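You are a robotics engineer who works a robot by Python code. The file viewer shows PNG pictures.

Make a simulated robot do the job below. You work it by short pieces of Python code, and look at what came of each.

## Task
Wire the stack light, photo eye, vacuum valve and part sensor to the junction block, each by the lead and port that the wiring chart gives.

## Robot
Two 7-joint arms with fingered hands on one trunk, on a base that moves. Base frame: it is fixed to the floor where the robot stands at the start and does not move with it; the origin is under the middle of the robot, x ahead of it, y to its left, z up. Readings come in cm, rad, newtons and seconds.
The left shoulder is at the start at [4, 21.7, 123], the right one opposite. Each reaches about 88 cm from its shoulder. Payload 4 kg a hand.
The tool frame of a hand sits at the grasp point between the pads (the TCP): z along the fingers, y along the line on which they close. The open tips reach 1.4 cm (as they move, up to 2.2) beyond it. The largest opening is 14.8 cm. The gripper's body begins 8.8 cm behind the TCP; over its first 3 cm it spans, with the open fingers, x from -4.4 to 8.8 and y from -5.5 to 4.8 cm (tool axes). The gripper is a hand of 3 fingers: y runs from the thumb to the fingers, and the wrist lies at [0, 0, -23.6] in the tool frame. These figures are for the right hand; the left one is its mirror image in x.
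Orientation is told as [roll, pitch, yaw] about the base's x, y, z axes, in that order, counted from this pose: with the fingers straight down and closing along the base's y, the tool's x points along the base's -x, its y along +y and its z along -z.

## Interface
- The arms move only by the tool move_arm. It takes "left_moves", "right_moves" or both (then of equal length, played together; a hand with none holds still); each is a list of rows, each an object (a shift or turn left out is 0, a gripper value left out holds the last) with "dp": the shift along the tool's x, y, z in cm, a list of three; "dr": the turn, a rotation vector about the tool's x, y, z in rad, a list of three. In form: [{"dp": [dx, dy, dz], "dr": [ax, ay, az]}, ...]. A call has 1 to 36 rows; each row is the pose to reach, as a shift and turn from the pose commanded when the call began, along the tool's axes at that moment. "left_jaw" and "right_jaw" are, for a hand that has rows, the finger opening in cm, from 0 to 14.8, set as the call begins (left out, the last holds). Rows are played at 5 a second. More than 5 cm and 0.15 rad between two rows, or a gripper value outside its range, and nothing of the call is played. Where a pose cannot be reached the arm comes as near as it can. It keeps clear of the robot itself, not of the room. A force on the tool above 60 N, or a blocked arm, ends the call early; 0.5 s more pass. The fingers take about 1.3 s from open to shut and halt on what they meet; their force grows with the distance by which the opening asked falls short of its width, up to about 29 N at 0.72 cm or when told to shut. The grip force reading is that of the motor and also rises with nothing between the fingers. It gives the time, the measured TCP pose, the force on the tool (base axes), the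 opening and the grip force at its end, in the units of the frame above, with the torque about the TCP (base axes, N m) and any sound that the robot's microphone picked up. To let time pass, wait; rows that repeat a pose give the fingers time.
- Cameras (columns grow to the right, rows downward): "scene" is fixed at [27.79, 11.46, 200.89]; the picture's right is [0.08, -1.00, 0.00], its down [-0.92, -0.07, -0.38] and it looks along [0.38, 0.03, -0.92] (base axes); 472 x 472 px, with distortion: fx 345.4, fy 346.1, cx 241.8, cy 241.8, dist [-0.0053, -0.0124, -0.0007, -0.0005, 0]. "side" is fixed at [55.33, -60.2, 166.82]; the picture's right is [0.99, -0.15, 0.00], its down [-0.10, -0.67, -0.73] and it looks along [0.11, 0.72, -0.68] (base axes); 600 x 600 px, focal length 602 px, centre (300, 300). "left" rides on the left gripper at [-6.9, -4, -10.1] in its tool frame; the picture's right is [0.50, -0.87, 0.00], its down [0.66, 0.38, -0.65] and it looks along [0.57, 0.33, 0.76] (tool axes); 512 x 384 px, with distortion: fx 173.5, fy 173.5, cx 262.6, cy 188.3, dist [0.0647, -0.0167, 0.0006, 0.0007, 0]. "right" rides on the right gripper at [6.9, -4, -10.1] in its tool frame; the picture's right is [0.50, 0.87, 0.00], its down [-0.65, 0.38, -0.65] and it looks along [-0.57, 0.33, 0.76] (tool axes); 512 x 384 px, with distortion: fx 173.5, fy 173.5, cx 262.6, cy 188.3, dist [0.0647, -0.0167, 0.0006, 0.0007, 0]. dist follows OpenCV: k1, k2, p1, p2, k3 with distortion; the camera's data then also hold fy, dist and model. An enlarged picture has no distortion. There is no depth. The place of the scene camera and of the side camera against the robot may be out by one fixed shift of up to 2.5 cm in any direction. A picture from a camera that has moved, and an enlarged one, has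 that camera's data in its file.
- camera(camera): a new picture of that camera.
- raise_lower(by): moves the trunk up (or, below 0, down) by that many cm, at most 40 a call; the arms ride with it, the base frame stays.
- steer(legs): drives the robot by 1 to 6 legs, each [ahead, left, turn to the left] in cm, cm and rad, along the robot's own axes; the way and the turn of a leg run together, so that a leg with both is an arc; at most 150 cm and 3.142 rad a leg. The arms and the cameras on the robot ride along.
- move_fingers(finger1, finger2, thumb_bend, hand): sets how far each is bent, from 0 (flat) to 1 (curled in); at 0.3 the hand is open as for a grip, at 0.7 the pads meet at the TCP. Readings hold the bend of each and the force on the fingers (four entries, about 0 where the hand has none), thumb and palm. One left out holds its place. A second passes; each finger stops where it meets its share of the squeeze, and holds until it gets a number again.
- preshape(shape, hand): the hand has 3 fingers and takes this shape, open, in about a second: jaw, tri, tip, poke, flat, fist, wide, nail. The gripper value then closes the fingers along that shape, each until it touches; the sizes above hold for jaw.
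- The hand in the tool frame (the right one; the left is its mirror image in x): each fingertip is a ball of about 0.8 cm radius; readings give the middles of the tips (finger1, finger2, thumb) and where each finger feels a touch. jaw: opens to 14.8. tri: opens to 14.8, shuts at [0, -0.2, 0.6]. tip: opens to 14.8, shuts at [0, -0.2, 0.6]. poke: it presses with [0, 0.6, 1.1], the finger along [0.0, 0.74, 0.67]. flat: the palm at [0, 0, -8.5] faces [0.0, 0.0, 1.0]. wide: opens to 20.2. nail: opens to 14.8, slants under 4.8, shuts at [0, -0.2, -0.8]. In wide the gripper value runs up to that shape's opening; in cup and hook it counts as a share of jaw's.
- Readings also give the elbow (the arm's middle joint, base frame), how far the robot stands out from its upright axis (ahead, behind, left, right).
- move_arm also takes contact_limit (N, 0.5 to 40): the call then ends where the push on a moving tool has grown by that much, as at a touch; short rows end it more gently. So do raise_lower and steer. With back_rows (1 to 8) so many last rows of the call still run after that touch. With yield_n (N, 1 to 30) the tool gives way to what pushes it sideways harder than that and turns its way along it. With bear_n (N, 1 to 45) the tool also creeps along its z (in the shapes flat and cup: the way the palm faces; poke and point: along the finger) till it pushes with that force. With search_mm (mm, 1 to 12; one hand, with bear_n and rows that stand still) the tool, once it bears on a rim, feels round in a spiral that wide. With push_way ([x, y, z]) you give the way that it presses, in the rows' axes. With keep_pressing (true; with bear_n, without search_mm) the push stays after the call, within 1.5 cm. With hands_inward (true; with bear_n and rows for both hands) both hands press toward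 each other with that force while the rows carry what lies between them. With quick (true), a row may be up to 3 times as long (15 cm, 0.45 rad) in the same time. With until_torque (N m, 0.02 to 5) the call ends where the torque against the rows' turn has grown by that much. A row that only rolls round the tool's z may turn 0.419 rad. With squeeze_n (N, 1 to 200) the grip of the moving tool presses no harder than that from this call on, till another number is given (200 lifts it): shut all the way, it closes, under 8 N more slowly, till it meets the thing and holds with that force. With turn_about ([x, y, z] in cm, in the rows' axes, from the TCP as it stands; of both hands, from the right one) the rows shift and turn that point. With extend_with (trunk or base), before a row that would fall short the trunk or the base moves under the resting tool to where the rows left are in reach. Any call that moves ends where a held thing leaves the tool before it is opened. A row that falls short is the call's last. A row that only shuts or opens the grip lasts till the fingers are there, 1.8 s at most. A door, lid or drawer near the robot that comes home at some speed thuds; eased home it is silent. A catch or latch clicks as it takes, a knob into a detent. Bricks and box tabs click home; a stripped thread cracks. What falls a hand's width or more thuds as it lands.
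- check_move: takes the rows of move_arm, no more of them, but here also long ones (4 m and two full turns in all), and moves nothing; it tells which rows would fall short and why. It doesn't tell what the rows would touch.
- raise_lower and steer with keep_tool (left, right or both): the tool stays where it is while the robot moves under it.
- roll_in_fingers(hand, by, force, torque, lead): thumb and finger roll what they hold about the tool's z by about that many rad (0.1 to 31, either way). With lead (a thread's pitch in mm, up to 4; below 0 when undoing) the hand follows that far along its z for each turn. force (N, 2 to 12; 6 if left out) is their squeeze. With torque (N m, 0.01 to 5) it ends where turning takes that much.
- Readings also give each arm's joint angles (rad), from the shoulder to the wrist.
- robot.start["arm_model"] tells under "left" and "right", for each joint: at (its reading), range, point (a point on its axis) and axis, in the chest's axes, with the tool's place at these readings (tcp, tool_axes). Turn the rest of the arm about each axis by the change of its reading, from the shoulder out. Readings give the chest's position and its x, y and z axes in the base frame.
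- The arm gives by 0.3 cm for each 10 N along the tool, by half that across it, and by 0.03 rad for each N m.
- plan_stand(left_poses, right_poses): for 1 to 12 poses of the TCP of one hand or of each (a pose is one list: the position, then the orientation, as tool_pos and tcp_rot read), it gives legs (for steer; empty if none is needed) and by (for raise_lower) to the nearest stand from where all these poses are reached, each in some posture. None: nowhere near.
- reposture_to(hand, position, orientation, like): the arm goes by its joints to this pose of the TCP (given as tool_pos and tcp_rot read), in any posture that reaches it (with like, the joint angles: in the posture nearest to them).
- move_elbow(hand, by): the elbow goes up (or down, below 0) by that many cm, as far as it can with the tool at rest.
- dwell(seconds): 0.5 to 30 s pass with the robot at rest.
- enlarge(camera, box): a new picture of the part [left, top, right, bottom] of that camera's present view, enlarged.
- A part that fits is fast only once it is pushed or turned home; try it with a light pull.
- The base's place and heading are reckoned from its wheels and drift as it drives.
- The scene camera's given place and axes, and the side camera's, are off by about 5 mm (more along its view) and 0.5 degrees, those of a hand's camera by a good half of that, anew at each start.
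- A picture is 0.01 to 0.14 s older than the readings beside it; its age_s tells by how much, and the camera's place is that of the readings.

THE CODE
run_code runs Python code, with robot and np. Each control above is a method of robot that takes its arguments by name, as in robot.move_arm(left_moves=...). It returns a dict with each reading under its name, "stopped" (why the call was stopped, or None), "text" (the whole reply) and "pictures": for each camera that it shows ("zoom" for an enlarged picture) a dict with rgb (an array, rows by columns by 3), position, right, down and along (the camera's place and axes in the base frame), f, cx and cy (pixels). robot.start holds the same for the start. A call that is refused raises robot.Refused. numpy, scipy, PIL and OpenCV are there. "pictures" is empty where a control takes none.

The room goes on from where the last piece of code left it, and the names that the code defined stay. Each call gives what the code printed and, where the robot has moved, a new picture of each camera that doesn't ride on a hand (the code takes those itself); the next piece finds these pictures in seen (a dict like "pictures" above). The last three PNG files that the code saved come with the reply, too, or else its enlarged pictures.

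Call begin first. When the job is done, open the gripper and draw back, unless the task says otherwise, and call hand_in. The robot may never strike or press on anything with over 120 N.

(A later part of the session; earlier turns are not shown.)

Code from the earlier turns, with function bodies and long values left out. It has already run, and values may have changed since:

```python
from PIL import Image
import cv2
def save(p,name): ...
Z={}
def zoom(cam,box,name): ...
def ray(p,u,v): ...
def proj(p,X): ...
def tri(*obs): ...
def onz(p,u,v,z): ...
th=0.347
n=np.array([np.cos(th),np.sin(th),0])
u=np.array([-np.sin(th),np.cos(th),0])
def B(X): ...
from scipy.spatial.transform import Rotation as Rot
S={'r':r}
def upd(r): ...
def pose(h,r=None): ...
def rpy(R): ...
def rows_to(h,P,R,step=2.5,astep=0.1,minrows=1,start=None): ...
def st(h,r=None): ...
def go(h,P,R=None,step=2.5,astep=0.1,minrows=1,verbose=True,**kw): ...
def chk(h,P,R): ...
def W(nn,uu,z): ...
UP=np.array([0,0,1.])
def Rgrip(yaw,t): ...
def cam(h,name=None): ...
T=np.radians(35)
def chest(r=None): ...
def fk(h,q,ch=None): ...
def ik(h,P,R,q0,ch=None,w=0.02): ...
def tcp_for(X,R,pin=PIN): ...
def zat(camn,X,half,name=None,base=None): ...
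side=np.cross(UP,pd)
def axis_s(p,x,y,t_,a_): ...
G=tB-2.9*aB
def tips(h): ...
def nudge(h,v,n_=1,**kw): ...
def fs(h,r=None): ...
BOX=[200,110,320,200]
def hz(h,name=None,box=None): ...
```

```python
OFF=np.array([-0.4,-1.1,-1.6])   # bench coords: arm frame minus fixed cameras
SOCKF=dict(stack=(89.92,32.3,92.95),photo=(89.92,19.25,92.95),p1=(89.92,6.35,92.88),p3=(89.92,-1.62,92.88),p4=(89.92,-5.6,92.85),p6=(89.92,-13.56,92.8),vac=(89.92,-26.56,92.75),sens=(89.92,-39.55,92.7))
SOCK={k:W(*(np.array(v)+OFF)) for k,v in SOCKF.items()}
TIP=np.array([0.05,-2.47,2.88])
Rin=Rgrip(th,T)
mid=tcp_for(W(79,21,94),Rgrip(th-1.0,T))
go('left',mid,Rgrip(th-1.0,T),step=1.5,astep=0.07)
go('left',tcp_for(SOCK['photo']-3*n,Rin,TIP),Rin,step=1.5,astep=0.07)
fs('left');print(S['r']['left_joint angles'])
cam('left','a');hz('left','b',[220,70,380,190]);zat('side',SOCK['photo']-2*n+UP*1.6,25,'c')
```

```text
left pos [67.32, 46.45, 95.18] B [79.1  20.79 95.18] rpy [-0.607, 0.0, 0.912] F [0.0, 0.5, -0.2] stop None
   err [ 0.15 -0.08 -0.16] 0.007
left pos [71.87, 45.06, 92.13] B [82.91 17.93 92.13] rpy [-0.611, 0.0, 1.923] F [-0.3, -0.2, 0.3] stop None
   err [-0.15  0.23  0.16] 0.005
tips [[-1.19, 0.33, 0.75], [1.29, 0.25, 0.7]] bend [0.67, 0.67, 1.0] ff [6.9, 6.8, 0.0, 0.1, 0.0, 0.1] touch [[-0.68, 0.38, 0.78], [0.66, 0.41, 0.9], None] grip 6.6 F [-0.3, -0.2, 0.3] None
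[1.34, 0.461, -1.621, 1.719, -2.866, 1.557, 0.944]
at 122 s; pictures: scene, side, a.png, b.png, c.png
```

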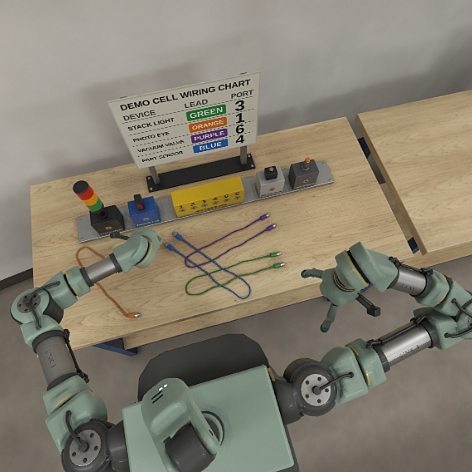

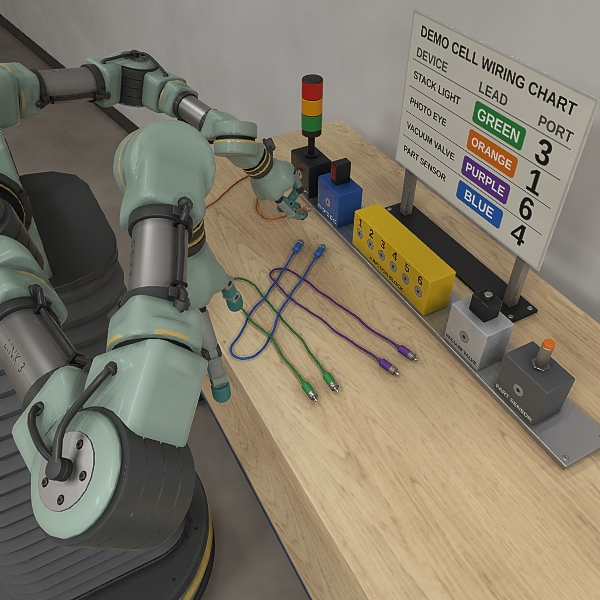

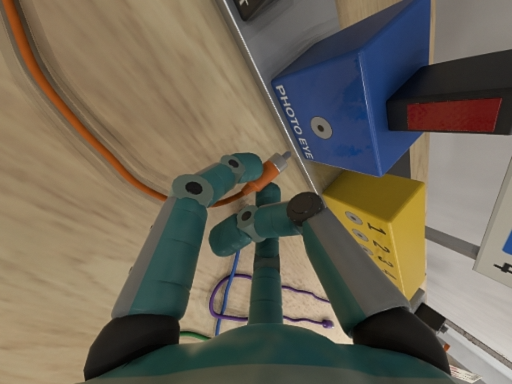

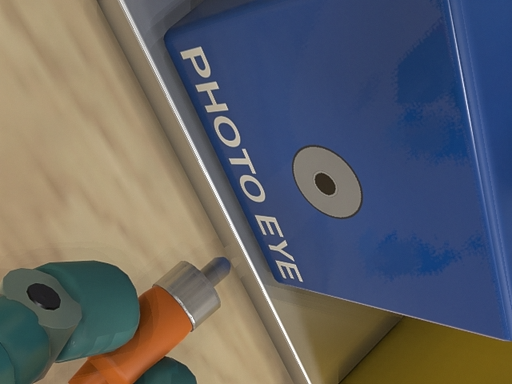

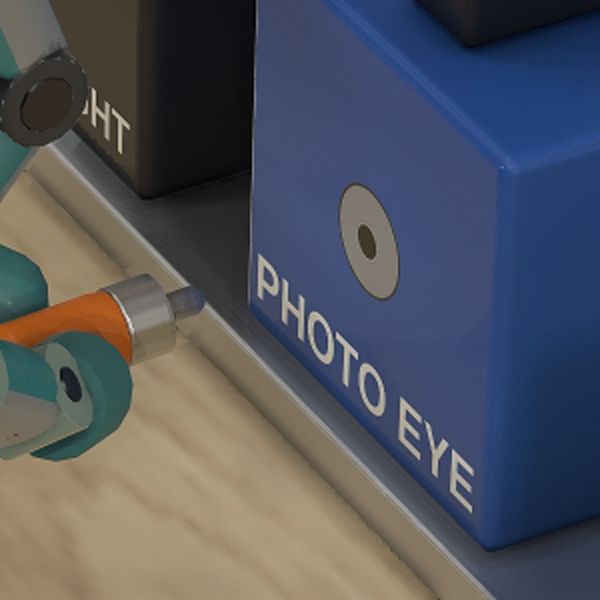

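```python
def anchor(p,xy,X):
    o,d=ray(p,*xy);q=dict(p);q['position']=X-d*((X-o)@d);return q
def shifted(p):
    q=dict(p);q['position']=np.array(p['position'])+W(*OFF);return q
def rel(ph,sh,ps,ss,X,*feat):
    A=anchor(ph,sh,X);Bc=anchor(shifted(ps),ss,X)
    print('hand cam shift',B(A['position']-ph['position']))
    out=[]
    for fh,fs_ in feat:
        Y,e=tri((A,*fh),(Bc,*fs_));out.append(Y-X);print('rel',B(Y-X),e)
    if len(out)>1:
        d=B(out[0]-out[1]);print('len %.2f yaw %.3f pitch %.3f'%(np.linalg.norm(d),np.arctan2(d[1],d[0]),np.arctan2(d[2],d[0])))
    return out,A,Bc
out,A,Bc=rel(Z['b'],(325,184),Z['c'],(367,242),SOCK['photo'],((221,266),(192,298)),((173.5,308),(118,325)))
def drawplug(p,tip,ax,name=None,sock=None,sc=1):
    im=cv2.resize(p['rgb'],None,fx=sc,fy=sc,interpolation=cv2.INTER_CUBIC).copy()
    e1=np.cross(ax,UP);e1/=np.linalg.norm(e1);e2=np.cross(ax,e1)
    for s,rad in ((0,0.2),(0.8,0.75),(1.7,0.75),(3.88,0.75),(4.85,0.28)):
        for a_ in np.linspace(0,2*np.pi,28,endpoint=False):
            x,y=(proj(p,tip-ax*s+rad*(np.cos(a_)*e1+np.sin(a_)*e2))+0.5)*sc-0.5
            cv2.circle(im,(int(round(x)),int(round(y))),1,(255,255,0),-1)
    if name: Image.fromarray(im).save(name+'.png')
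    return im
X=SOCK['photo'];ax=(out[0]-out[1]);ax/=np.linalg.norm(ax)
drawplug(A,X+out[0],ax,'a',sc=2);drawplug(Bc,X+out[0],ax,'d')
```

```text
hand cam shift [-0.11  0.64 -0.52]
rel [-3.56  0.21 -0.21] [0.03, 0.03]
rel [-5.13  0.19 -0.3 ] [0.07, 0.07]
len 1.58 yaw 0.009 pitch 0.054
at 122 s; pictures: a.png, d.png
```

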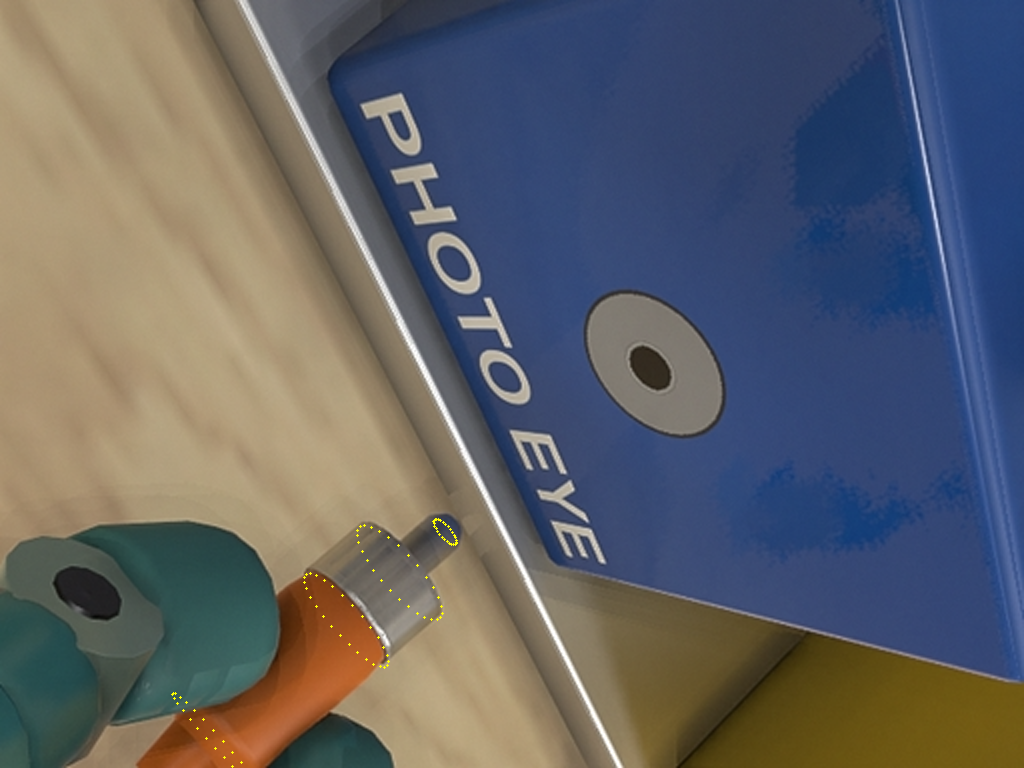

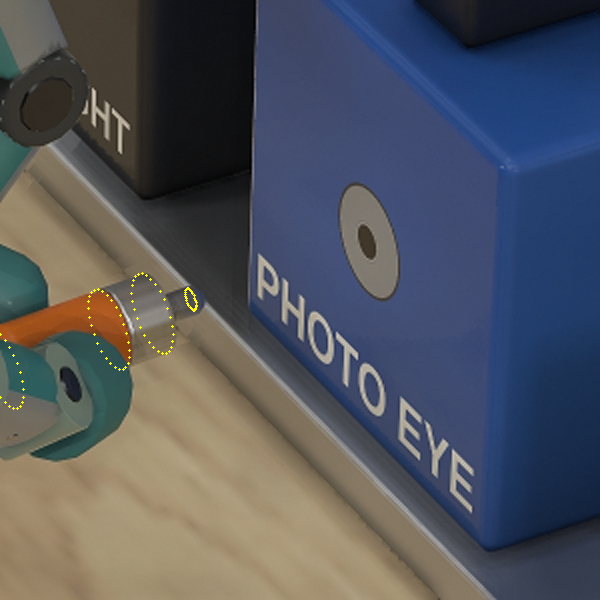

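```python
def adjust(h,dB,dyaw=0,dpitch=0,tip=None,n_=None,**kw):
    """shift the pin tip by dB (bench axes), turn it by dyaw (left) and dpitch (nose up) about the tip"""
    p,Ra=pose(h);v=W(*dB);tv=Ra@(TIP if tip is None else tip)
    rv=UP*dyaw-u*dpitch
    n_=n_ or max(2,int(np.ceil(np.linalg.norm(v)/0.6)),int(np.ceil(np.linalg.norm(rv)/0.03)))
    rows=[]
    for i in range(1,n_+1):
        s=i/n_;Rd=Rot.from_rotvec(rv*s).as_matrix()
        rows.append({'dp':[float(x) for x in Ra.T@(v*s+tv-Rd@tv)],'dr':[float(x) for x in Ra.T@rv*s]})
    return upd(robot.move_arm(**{h+'_moves':rows},**kw))
def look(h,k,back=1.5,half=22):
    X=SOCK[k]-back*n
    a_=zat(h,X,42,'a');b_=zat('side',X-W(*OFF),half,'b');return a_,b_
r=upd(robot.move_elbow(hand='left',by=8));print(r['left_joint angles'],r['left_elbow'],r['stopped'])
adjust('left',(2.4,-0.21,0.21),0,-0.05);st('left');print(S['r']['left_joint angles'])
look('left','photo')
```

```text
[1.607, 0.396, -2.026, 1.717, -2.644, 1.264, 1.297] [41.9, 59.39, 123.77] None
left pos [74.28, 45.85, 92.56] B [85.45 17.86 92.56] rpy [-0.564, 0.0, 1.922] F [0.1, 0.3, 0.1] stop None
[1.609, 0.361, -2.005, 1.573, -2.487, 1.197, 1.171]
at 125 s; pictures: scene, side, a.png, b.png
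```

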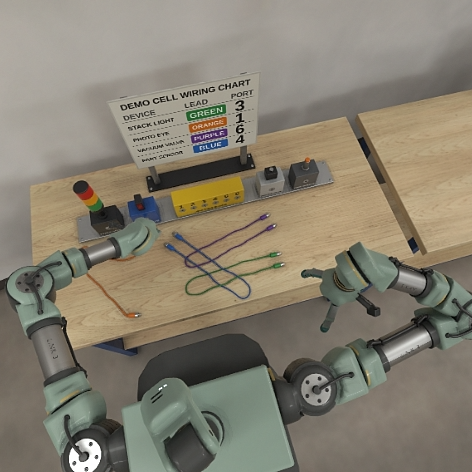

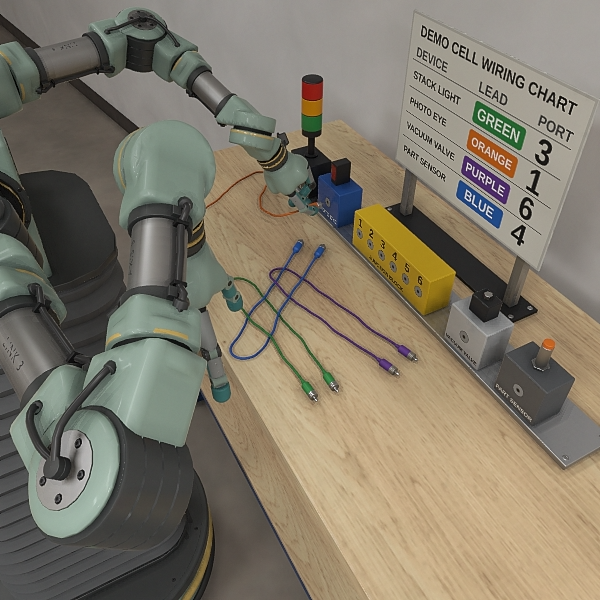

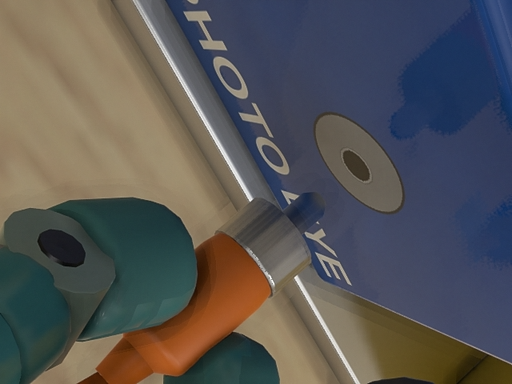

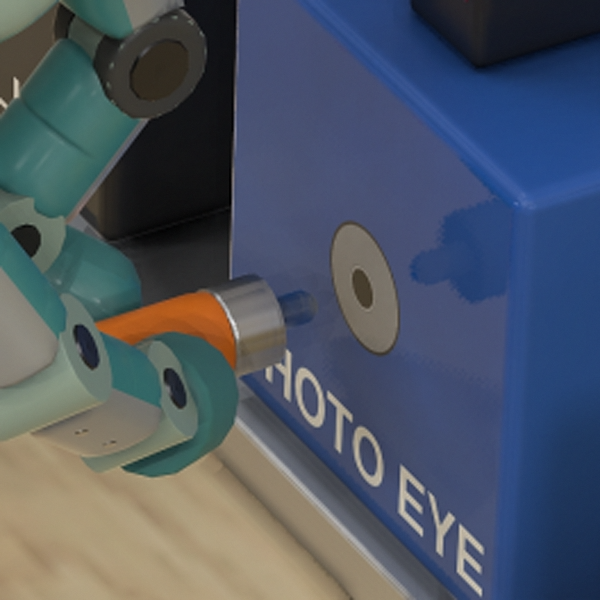

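```python
out,A,Bc=rel(Z['a'],(356,165),Z['b'],(363,288),SOCK['photo'],((312,206),(302,305)),((246,263),(220,334)))
ax=(out[0]-out[1]);ax/=np.linalg.norm(ax)
X=SOCK['photo']
i1=drawplug(A,X+out[0],n,sc=1.5);i2=drawplug(Bc,X+out[0],n,sc=0.96)
Image.fromarray(np.hstack([i1,i2])).save('d.png')
p,Ra=pose('left');print('hand cam: tip in tool',Ra.T@(X+out[0]-(A['position']-Z['a']['position'])-p))
```

```text
hand cam shift [-0.16  0.71 -0.53]
rel [-1.13 -0.    0.04] [0.0, 0.0]
rel [-2.67 -0.02 -0.02] [0.03, 0.03]
len 1.54 yaw 0.011 pitch 0.040
hand cam: tip in tool [ 0.43 -2.28  2.2 ]
at 125 s; pictures: d.png
```

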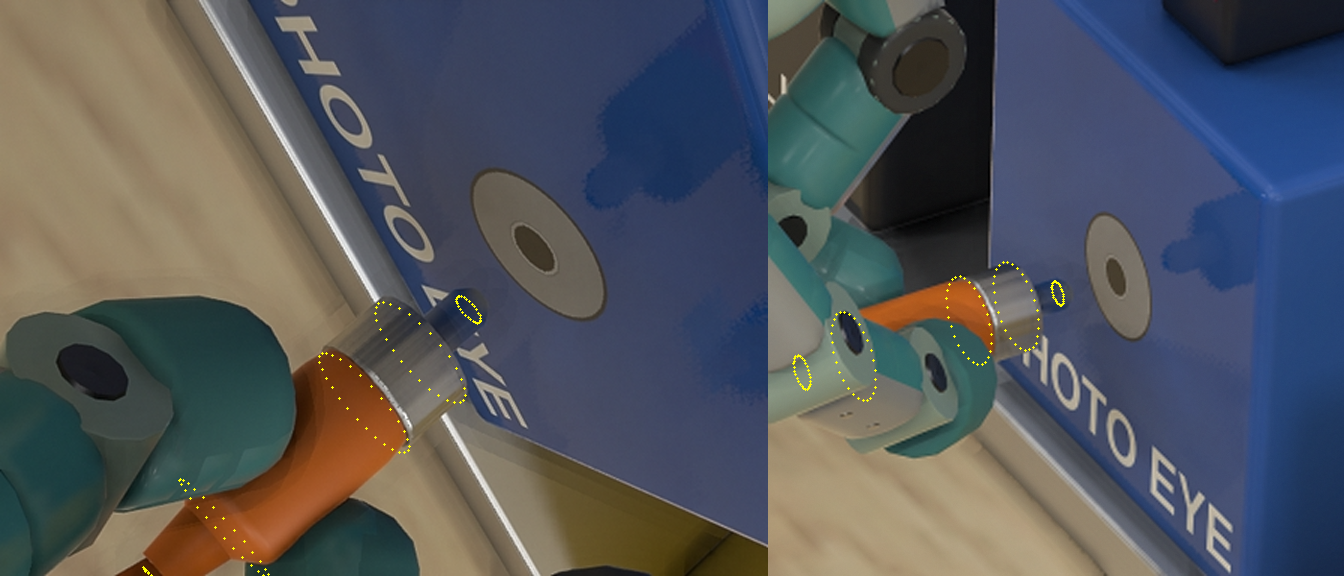

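```python
def push(h,dist,step=0.1,lim=8):
    k=max(1,int(round(abs(dist)/step)))
    r=nudge(h,n*dist,k,contact_limit=lim)
    r2=upd(robot.dwell(seconds=0.5))
    F=np.array(r2.get(h+'_mean force',r2[h+'_force']))
    snd=[l for l in (r['text']+'\n'+r2['text']).split('\n') if 'sound' in l.lower() or 'click' in l.lower() or 'heard' in l.lower()]
    print('push',dist,'TCP',B(pose(h)[0]),'F',B(F),'ff',r2[h+'_finger forces'][:2],'tips',r2[h+'_fingertips'][:2],(r['stopped'] or '')[:30],snd)
    return r
push('left',0.8);push('left',0.4);push('left',0.4)
look('left','photo')
```

```text
push 0.8 TCP [86.12 17.82 92.63] F [-0.07  0.1  -0.3 ] ff [6.8, 6.6] tips [[-1.19, 0.33, 0.75], [1.29, 0.25, 0.7]]  []
push 0.4 TCP [86.63 17.69 92.71] F [-2.05  0.28  0.13] ff [7.5, 7.0] tips [[-1.22, 0.32, 0.72], [1.29, 0.36, 0.73]]  []
push 0.4 TCP [86.71 17.8  92.75] F [-4.38 -0.33  0.26] ff [7.9, 7.5] tips [[-1.19, 0.47, 0.7], [1.19, 0.55, 0.78]]  []
at 131 s; pictures: scene, side, a.png, b.png
```

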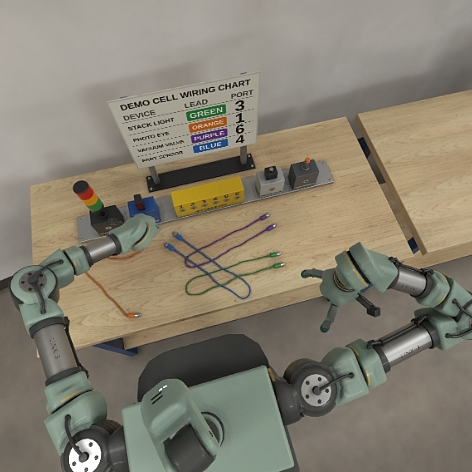

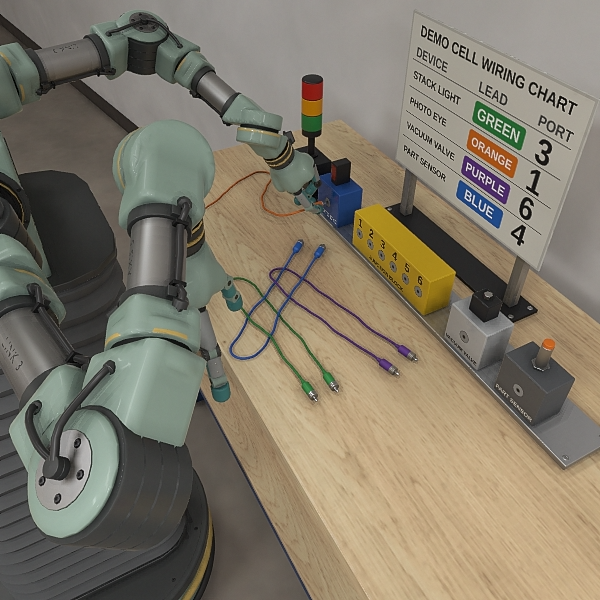

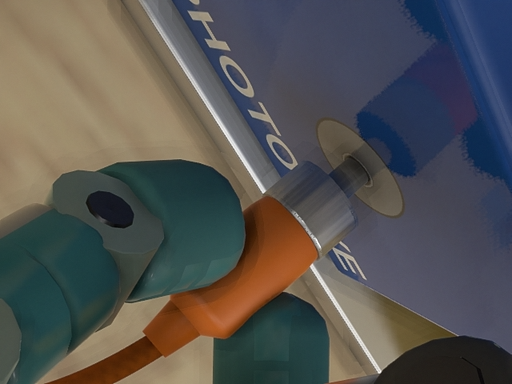

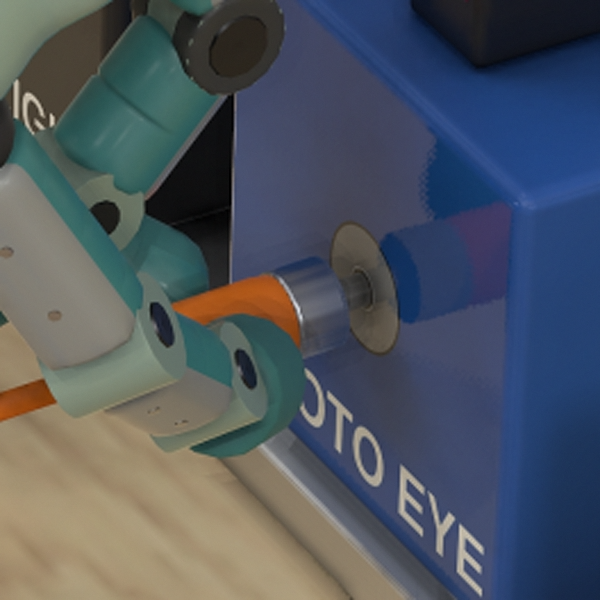

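```python
push('left',0.3);push('left',0.3)
look('left','photo')
```

```text
push 0.3 TCP [86.89 17.81 92.57] F [-6.04  0.26 -0.04] ff [7.9, 7.8] tips [[-1.21, 0.53, 0.83], [1.29, 0.64, 0.73]]  []
push 0.3 TCP [87.06 17.78 92.56] F [-7.74  0.08  0.54] ff [8.4, 7.9] tips [[-1.17, 0.7, 0.7], [1.22, 0.72, 0.77]]  []
at 134 s; pictures: scene, side, a.png, b.png
```

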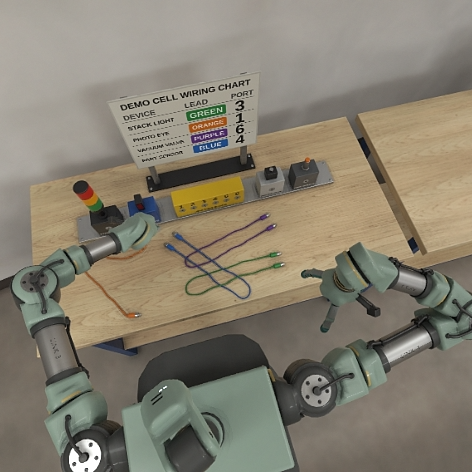

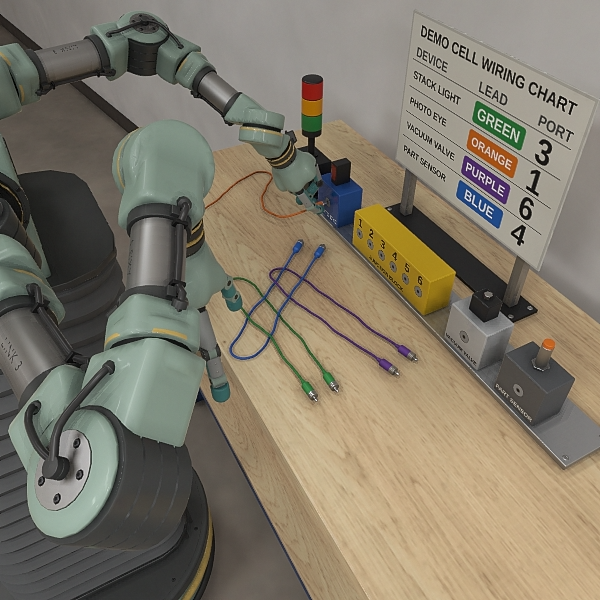

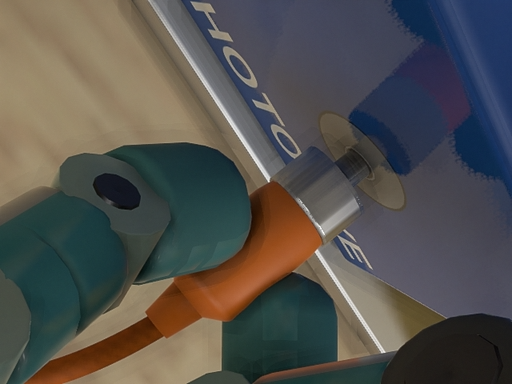

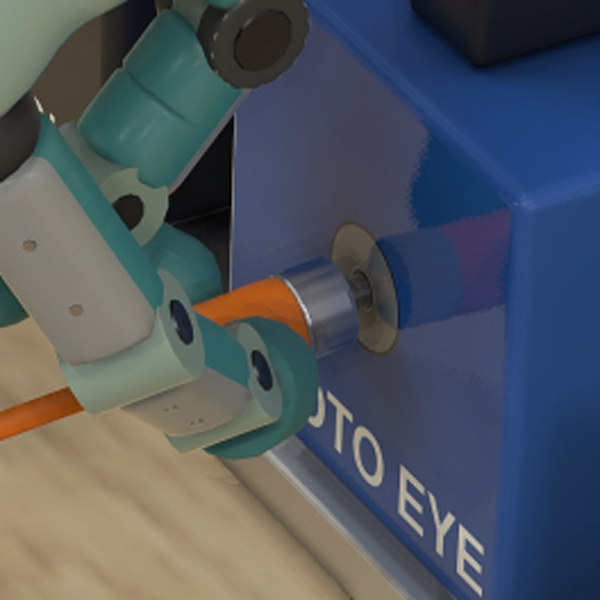

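```python
nudge('left',UP*0.15)
push('left',0.3);push('left',0.3)
look('left','photo')
```

```text
push 0.3 TCP [87.41 17.73 92.68] F [-9.5   0.54  1.15] ff [8.4, 8.1] tips [[-1.22, 0.77, 0.81], [1.22, 0.72, 0.77]]  []
push 0.3 TCP [87.74 17.85 92.79] F [-9.55  0.69  1.45] ff [8.4, 7.3] tips [[-1.2, 0.86, 0.84], [1.22, 0.72, 0.77]]  []
at 138 s; pictures: scene, side, a.png, b.png
```

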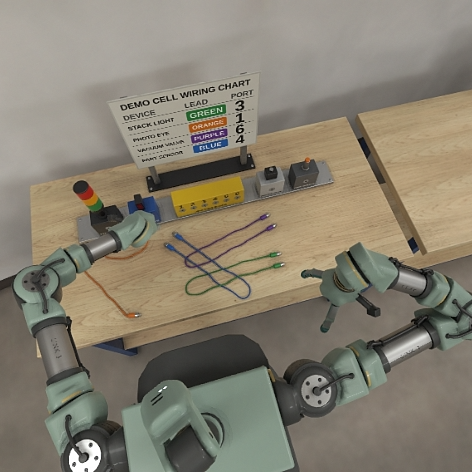

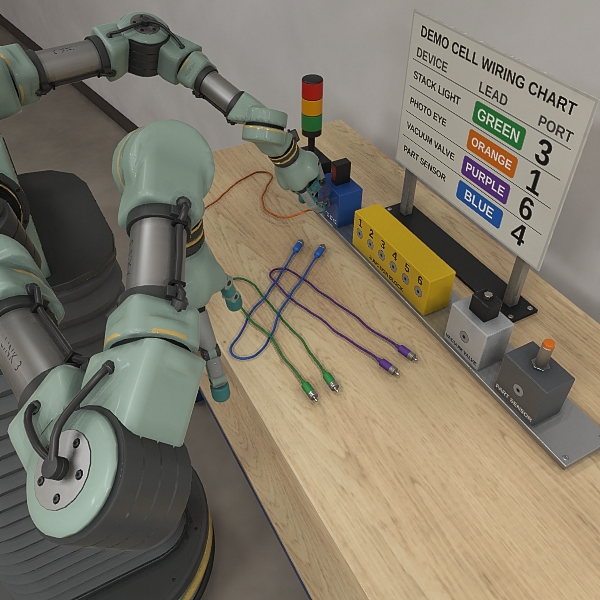

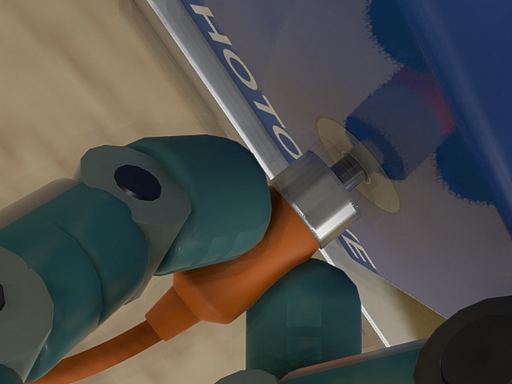

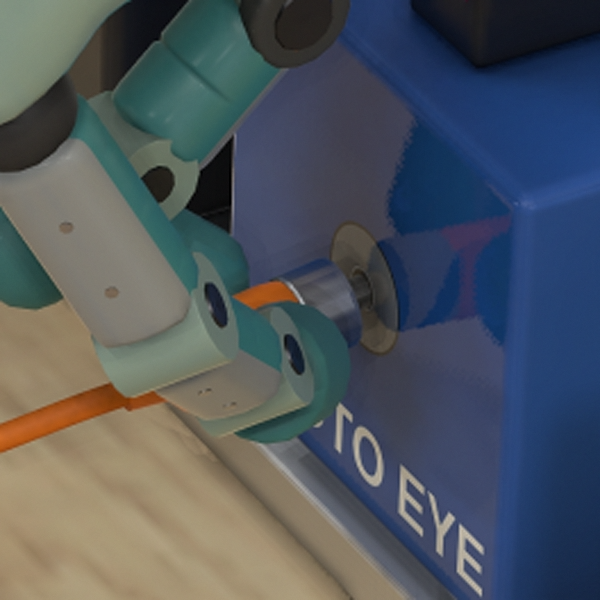

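```python
push('left',-0.6)
for b_ in (0.76,0.82):
    upd(robot.move_fingers(finger1=b_,finger2=b_,hand='left'));fs('left');st('left')
look('left','photo')
```

```text
push -0.6 TCP [87.64 17.71 92.7 ] F [-2.75  0.28 -0.16] ff [6.6, 6.2] tips [[-1.28, 0.74, 0.76], [1.22, 0.51, 0.83]]  []
tips [[-1.15, 0.36, 0.57], [1.04, 0.32, 0.63]] bend [0.67, 0.68, 1.0] ff [7.8, 7.9, 0.0, 0.1, 0.0, 0.0] touch [[-0.7, 0.52, 0.73], [0.47, 0.4, 0.83], None] grip 8.4 F [-2.9, -0.7, -0.5] None
left pos [76.28, 46.49, 92.81] B [87.54 17.78 92.81] rpy [-0.558, 0.001, 1.922] F [-2.82, -0.92, -1.03] stop None
tips [[-1.07, 0.18, 0.45], [1.11, 0.16, 0.45]] bend [0.69, 0.69, 1.0] ff [9.8, 9.2, 0.1, 0.1, 0.0, 0.1] touch [[-0.66, 0.46, 1.25], [0.72, 0.35, 1.17], None] grip 9.3 F [-2.7, -1.3, -0.6] None
left pos [76.28, 46.51, 92.85] B [87.55 17.8  92.85] rpy [-0.558, 0.001, 1.922] F [-3.19, -1.35, -1.1] stop None
at 142 s; pictures: scene, side, a.png, b.png
```

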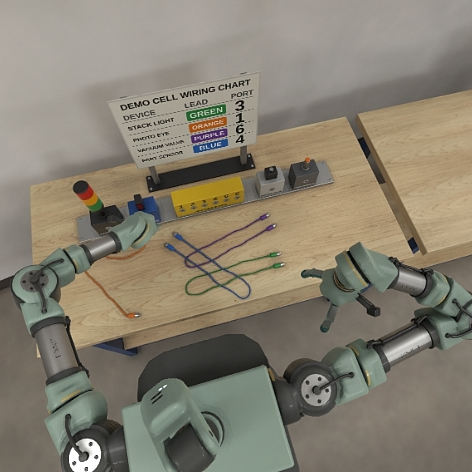

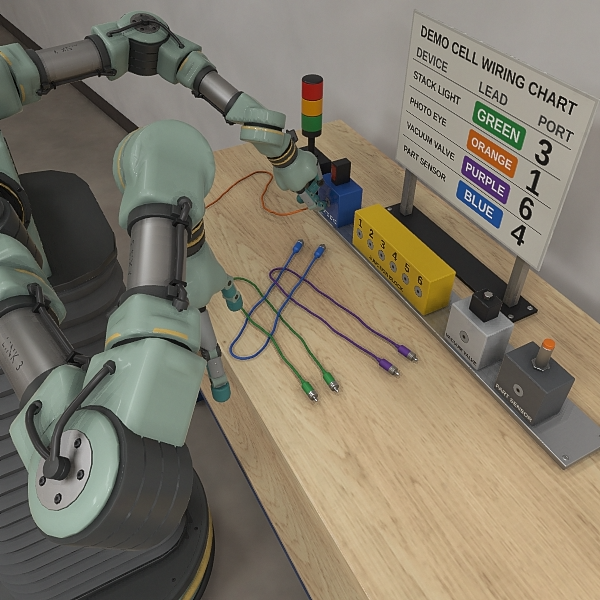

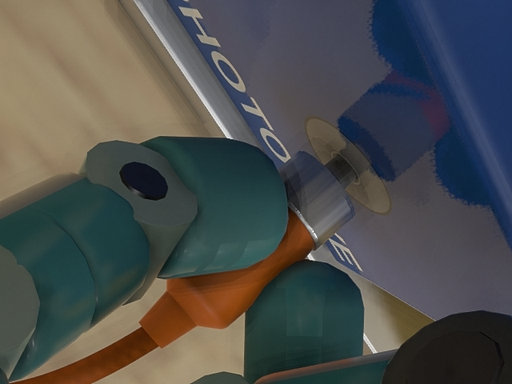

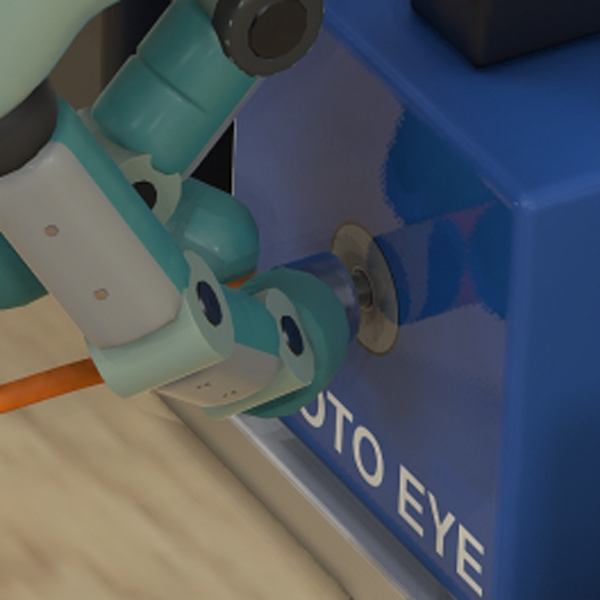

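```python
X=SOCK['photo']
def overlay(sh,ss,X,depth,ax=n):
    A=anchor(Z['a'],sh,X);Bc=anchor(shifted(Z['b']),ss,X)
    i1=drawplug(A,X+ax*depth,ax,sc=1.5);i2=drawplug(Bc,X+ax*depth,ax,sc=0.96)
    for im,p,sc_ in((i1,A,1.5),(i2,Bc,0.96)):
        a_=(proj(p,X)*sc_).astype(int);b_=(proj(p,X-7*ax)*sc_).astype(int);cv2.line(im,tuple(map(int,a_)),tuple(map(int,b_)),(0,255,255),1)
    Image.fromarray(np.hstack([i1,i2])).save('d.png')
overlay((346,165),(363,288),X,0.2)
q=zat('left',X-0.6*n+UP*0.5-u*0.6,24,'c')
```

```text
at 142 s; pictures: d.png, c.png
```

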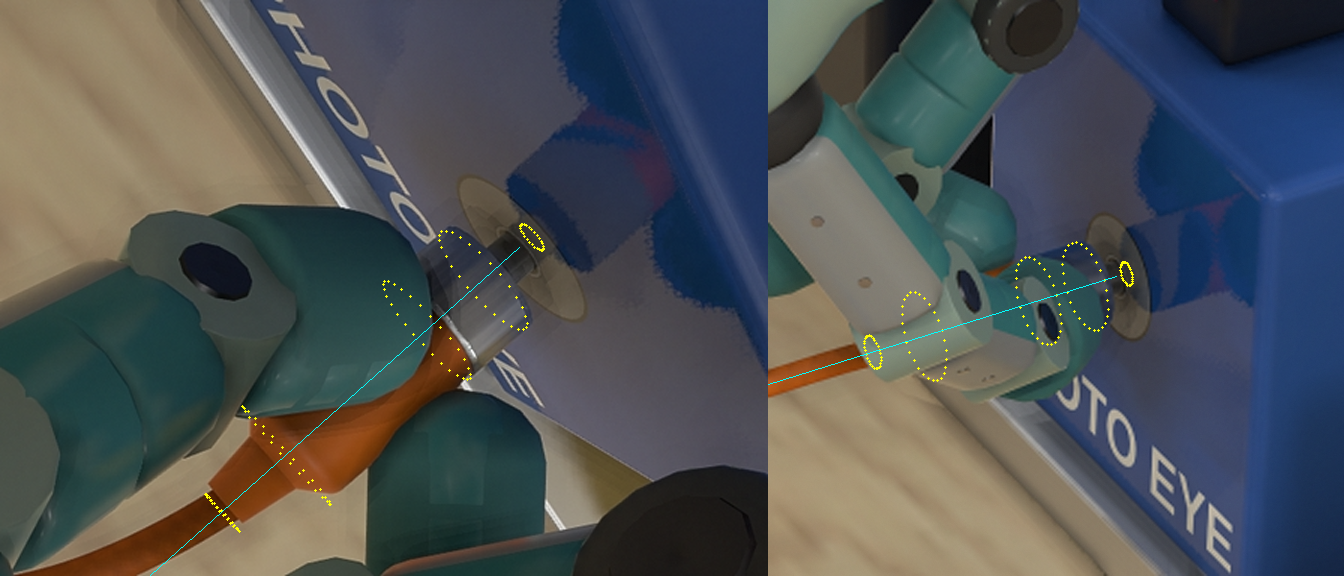

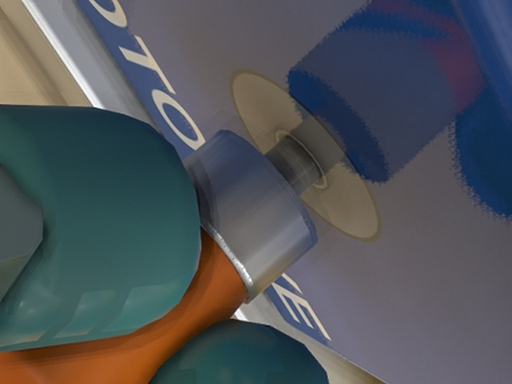

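```python
push('left',0.4);push('left',0.3);push('left',0.3)
fs('left')
look('left','photo')
```

```text
push 0.4 TCP [87.7  17.79 92.7 ] F [-6.73  0.15  0.46] ff [10.1, 9.7] tips [[-1.08, 0.33, 0.47], [1.05, 0.32, 0.46]]  []
push 0.3 TCP [87.87 17.88 92.65] F [-9.14 -0.23  0.53] ff [10.7, 10.6] tips [[-1.09, 0.38, 0.52], [1.1, 0.38, 0.44]]  []
push 0.3 TCP [88.14 17.86 92.74] F [-9.71 -0.04  1.66] ff [11.0, 11.0] tips [[-1.09, 0.38, 0.52], [1.1, 0.38, 0.44]]  []
tips [[-1.09, 0.38, 0.52], [1.1, 0.38, 0.44]] bend [0.68, 0.68, 1.0] ff [11.0, 11.0, 0.0, 0.0, 0.1, 0.0] touch [[-0.68, 0.73, 1.17], [0.73, 0.7, 1.15], None] grip 11.3 F [-8.4, -2.9, 0.9] None
at 147 s; pictures: scene, side, a.png, b.png
```

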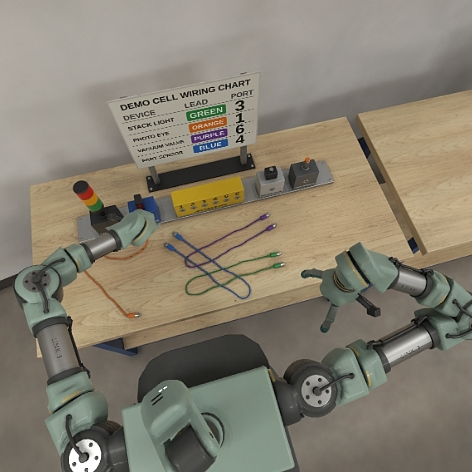

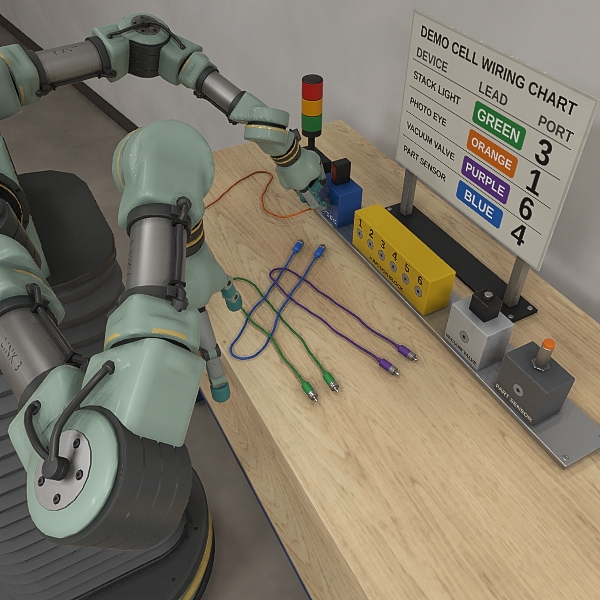

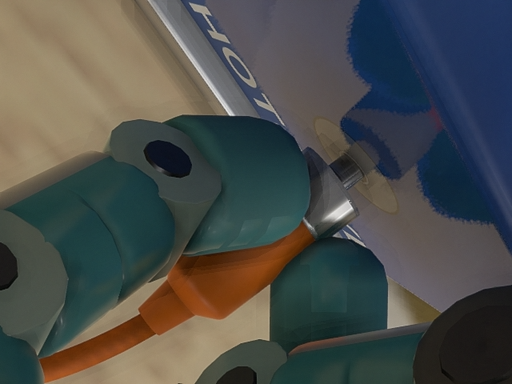

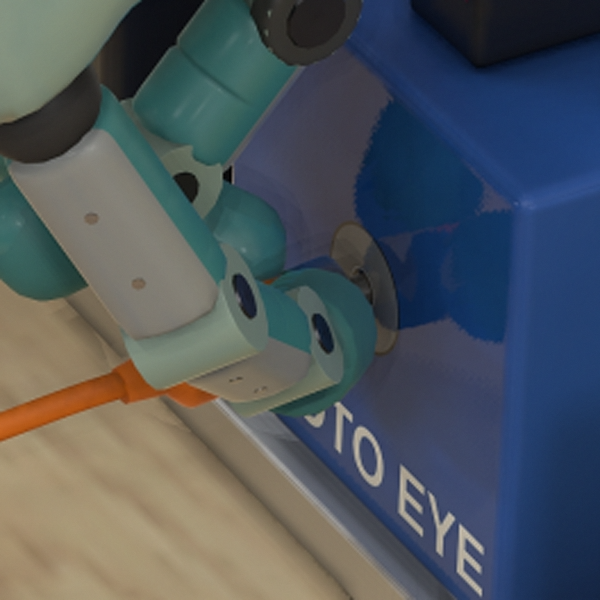

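```python
push('left',-0.6);push('left',-0.3);push('left',-0.2)
look('left','photo')
```

```text
push -0.6 TCP [88.07 17.86 92.78] F [-1.16 -0.59 -1.91] ff [9.1, 9.3] tips [[-1.02, 0.15, 0.48], [1.16, 0.21, 0.47]]  []
push -0.3 TCP [87.77 17.84 92.64] F [ 2.79 -0.45 -1.38] ff [8.8, 9.3] tips [[-1.08, -0.08, 0.5], [1.02, 0.06, 0.47]]  []
push -0.2 TCP [87.75 17.96 92.64] F [ 4.68 -0.74 -1.41] ff [8.5, 8.9] tips [[-1.09, 0.01, 0.44], [1.02, 0.06, 0.47]]  []
at 151 s; pictures: scene, side, a.png, b.png
```

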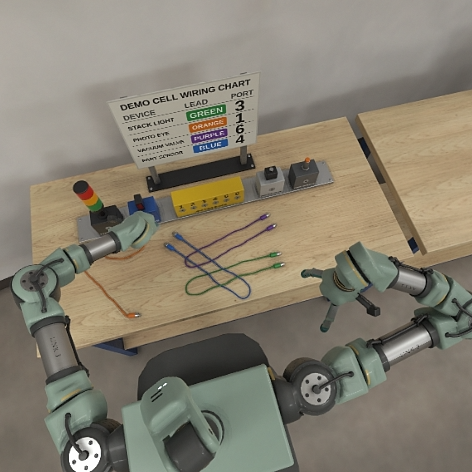

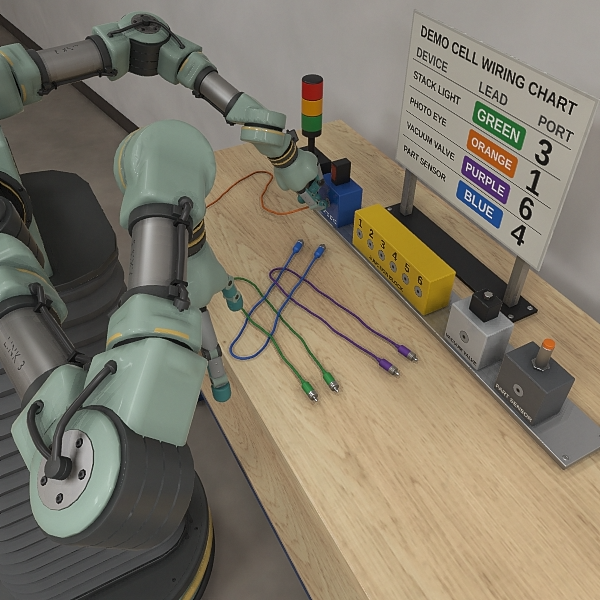

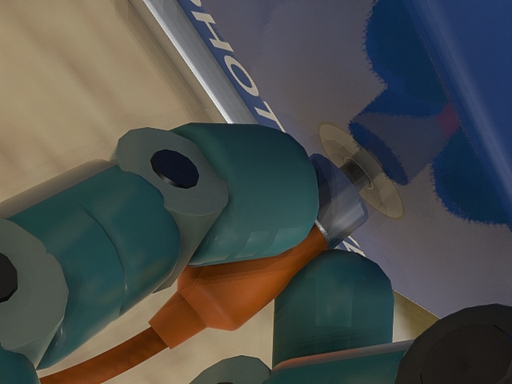

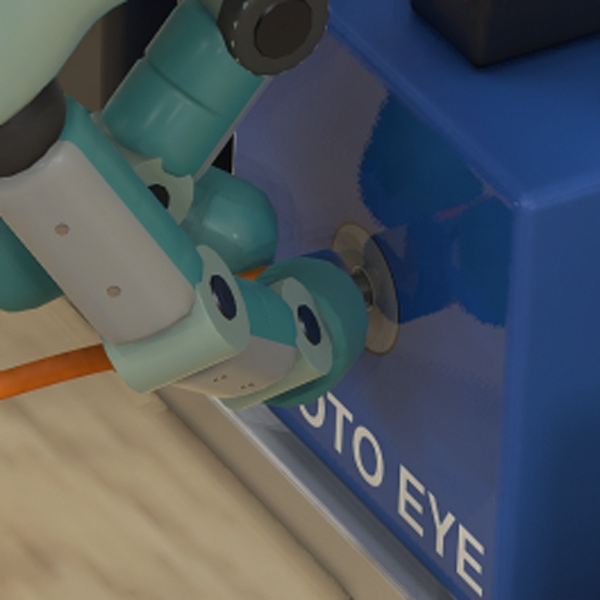

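```python
push('left',0.5);push('left',0.4);push('left',-0.45)
upd(robot.move_fingers(finger1=0.64,finger2=0.64,hand='left'));fs('left');st('left')
look('left','photo')
```

```text
push 0.5 TCP [87.84 17.84 92.69] F [-3.15  0.03 -0.36] ff [9.7, 9.7] tips [[-1.08, 0.07, 0.43], [1.14, 0.15, 0.48]]  []
push 0.4 TCP [87.97 17.79 92.76] F [-7.44  0.24  0.43] ff [10.1, 10.2] tips [[-1.07, 0.35, 0.48], [1.2, 0.32, 0.51]]  []
push -0.45 TCP [87.87 17.92 92.79] F [ 0.23 -0.27 -1.39] ff [9.2, 9.1] tips [[-1.12, 0.14, 0.45], [1.08, 0.21, 0.5]]  []
tips [[-1.77, 0.88, 0.59], [1.72, 0.93, 0.58]] bend [0.64, 0.64, 1.0] ff [0.0, 0.0, 0.0, 0.0, 0.0, 0.0] touch None grip 0.1 F [-0.2, 0.2, -0.1] None
left pos [76.51, 46.76, 92.83] B [87.85 17.95 92.83] rpy [-0.563, 0.0, 1.925] F [0.24, 0.1, -0.1] stop None
at 159 s; pictures: scene, side, a.png, b.png
```

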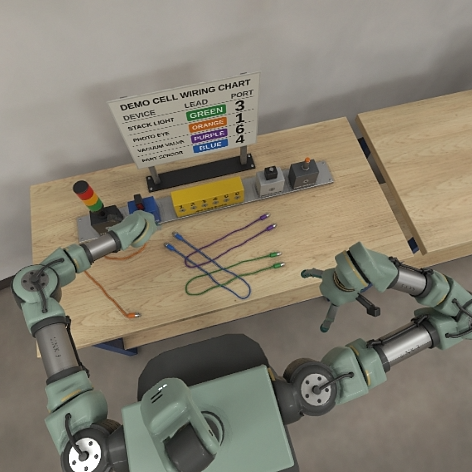

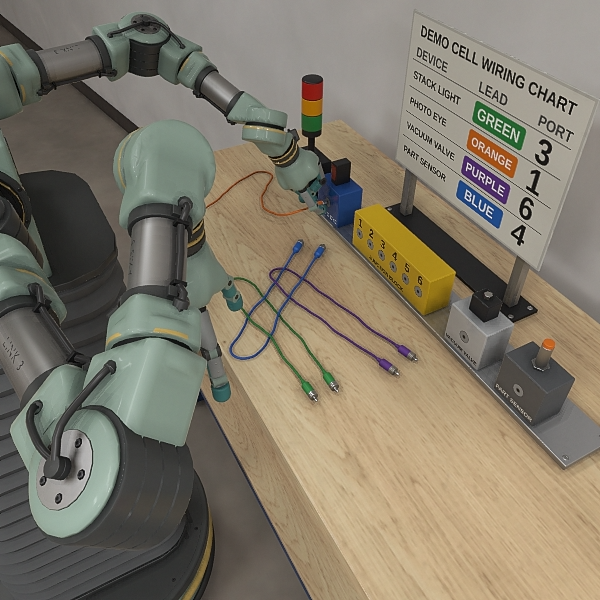

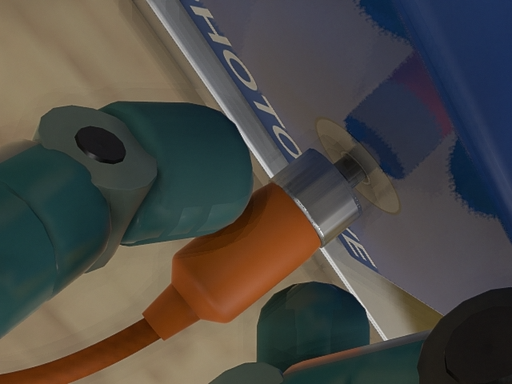

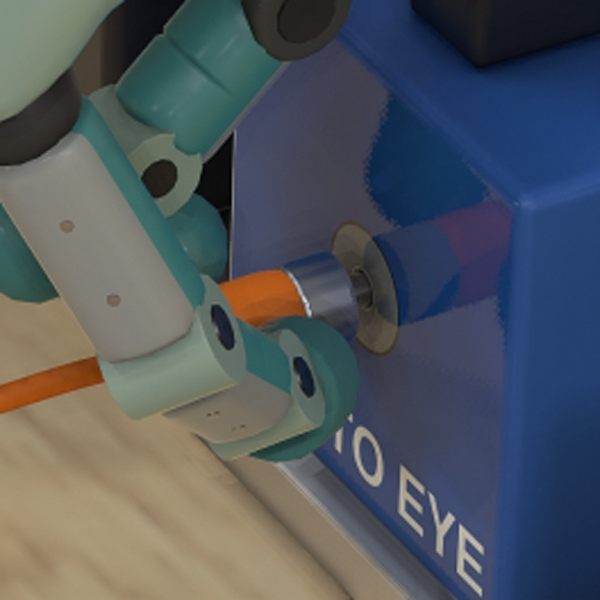

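```python
nudge('left',-n*3.3,6);st('left')
upd(robot.move_fingers(finger1=0.675,finger2=0.675,hand='left'));fs('left')
upd(robot.move_fingers(finger1=0.69,finger2=0.69,hand='left'));fs('left')
look('left','photo',back=3,half=25)
```

```text
left pos [73.61, 45.61, 92.74] B [84.73 17.86 92.74] rpy [-0.563, 0.0, 1.925] F [-1.0, 0.3, -0.2] stop None
tips [[-1.15, 0.67, 0.57], [1.18, 0.73, 0.61]] bend [0.67, 0.67, 1.0] ff [0.0, 0.1, 0.1, 0.0, 0.0, 0.1] touch None grip 0.1 F [0.3, 1.3, -0.4] None
tips [[-0.93, 0.41, 0.6], [0.82, 0.49, 0.57]] bend [0.69, 0.69, 1.0] ff [0.0, 0.1, 0.0, 0.1, 0.0, 0.0] touch None grip 0.1 F [0.0, 0.6, 0.2] None
at 164 s; pictures: scene, side, a.png, b.png
```

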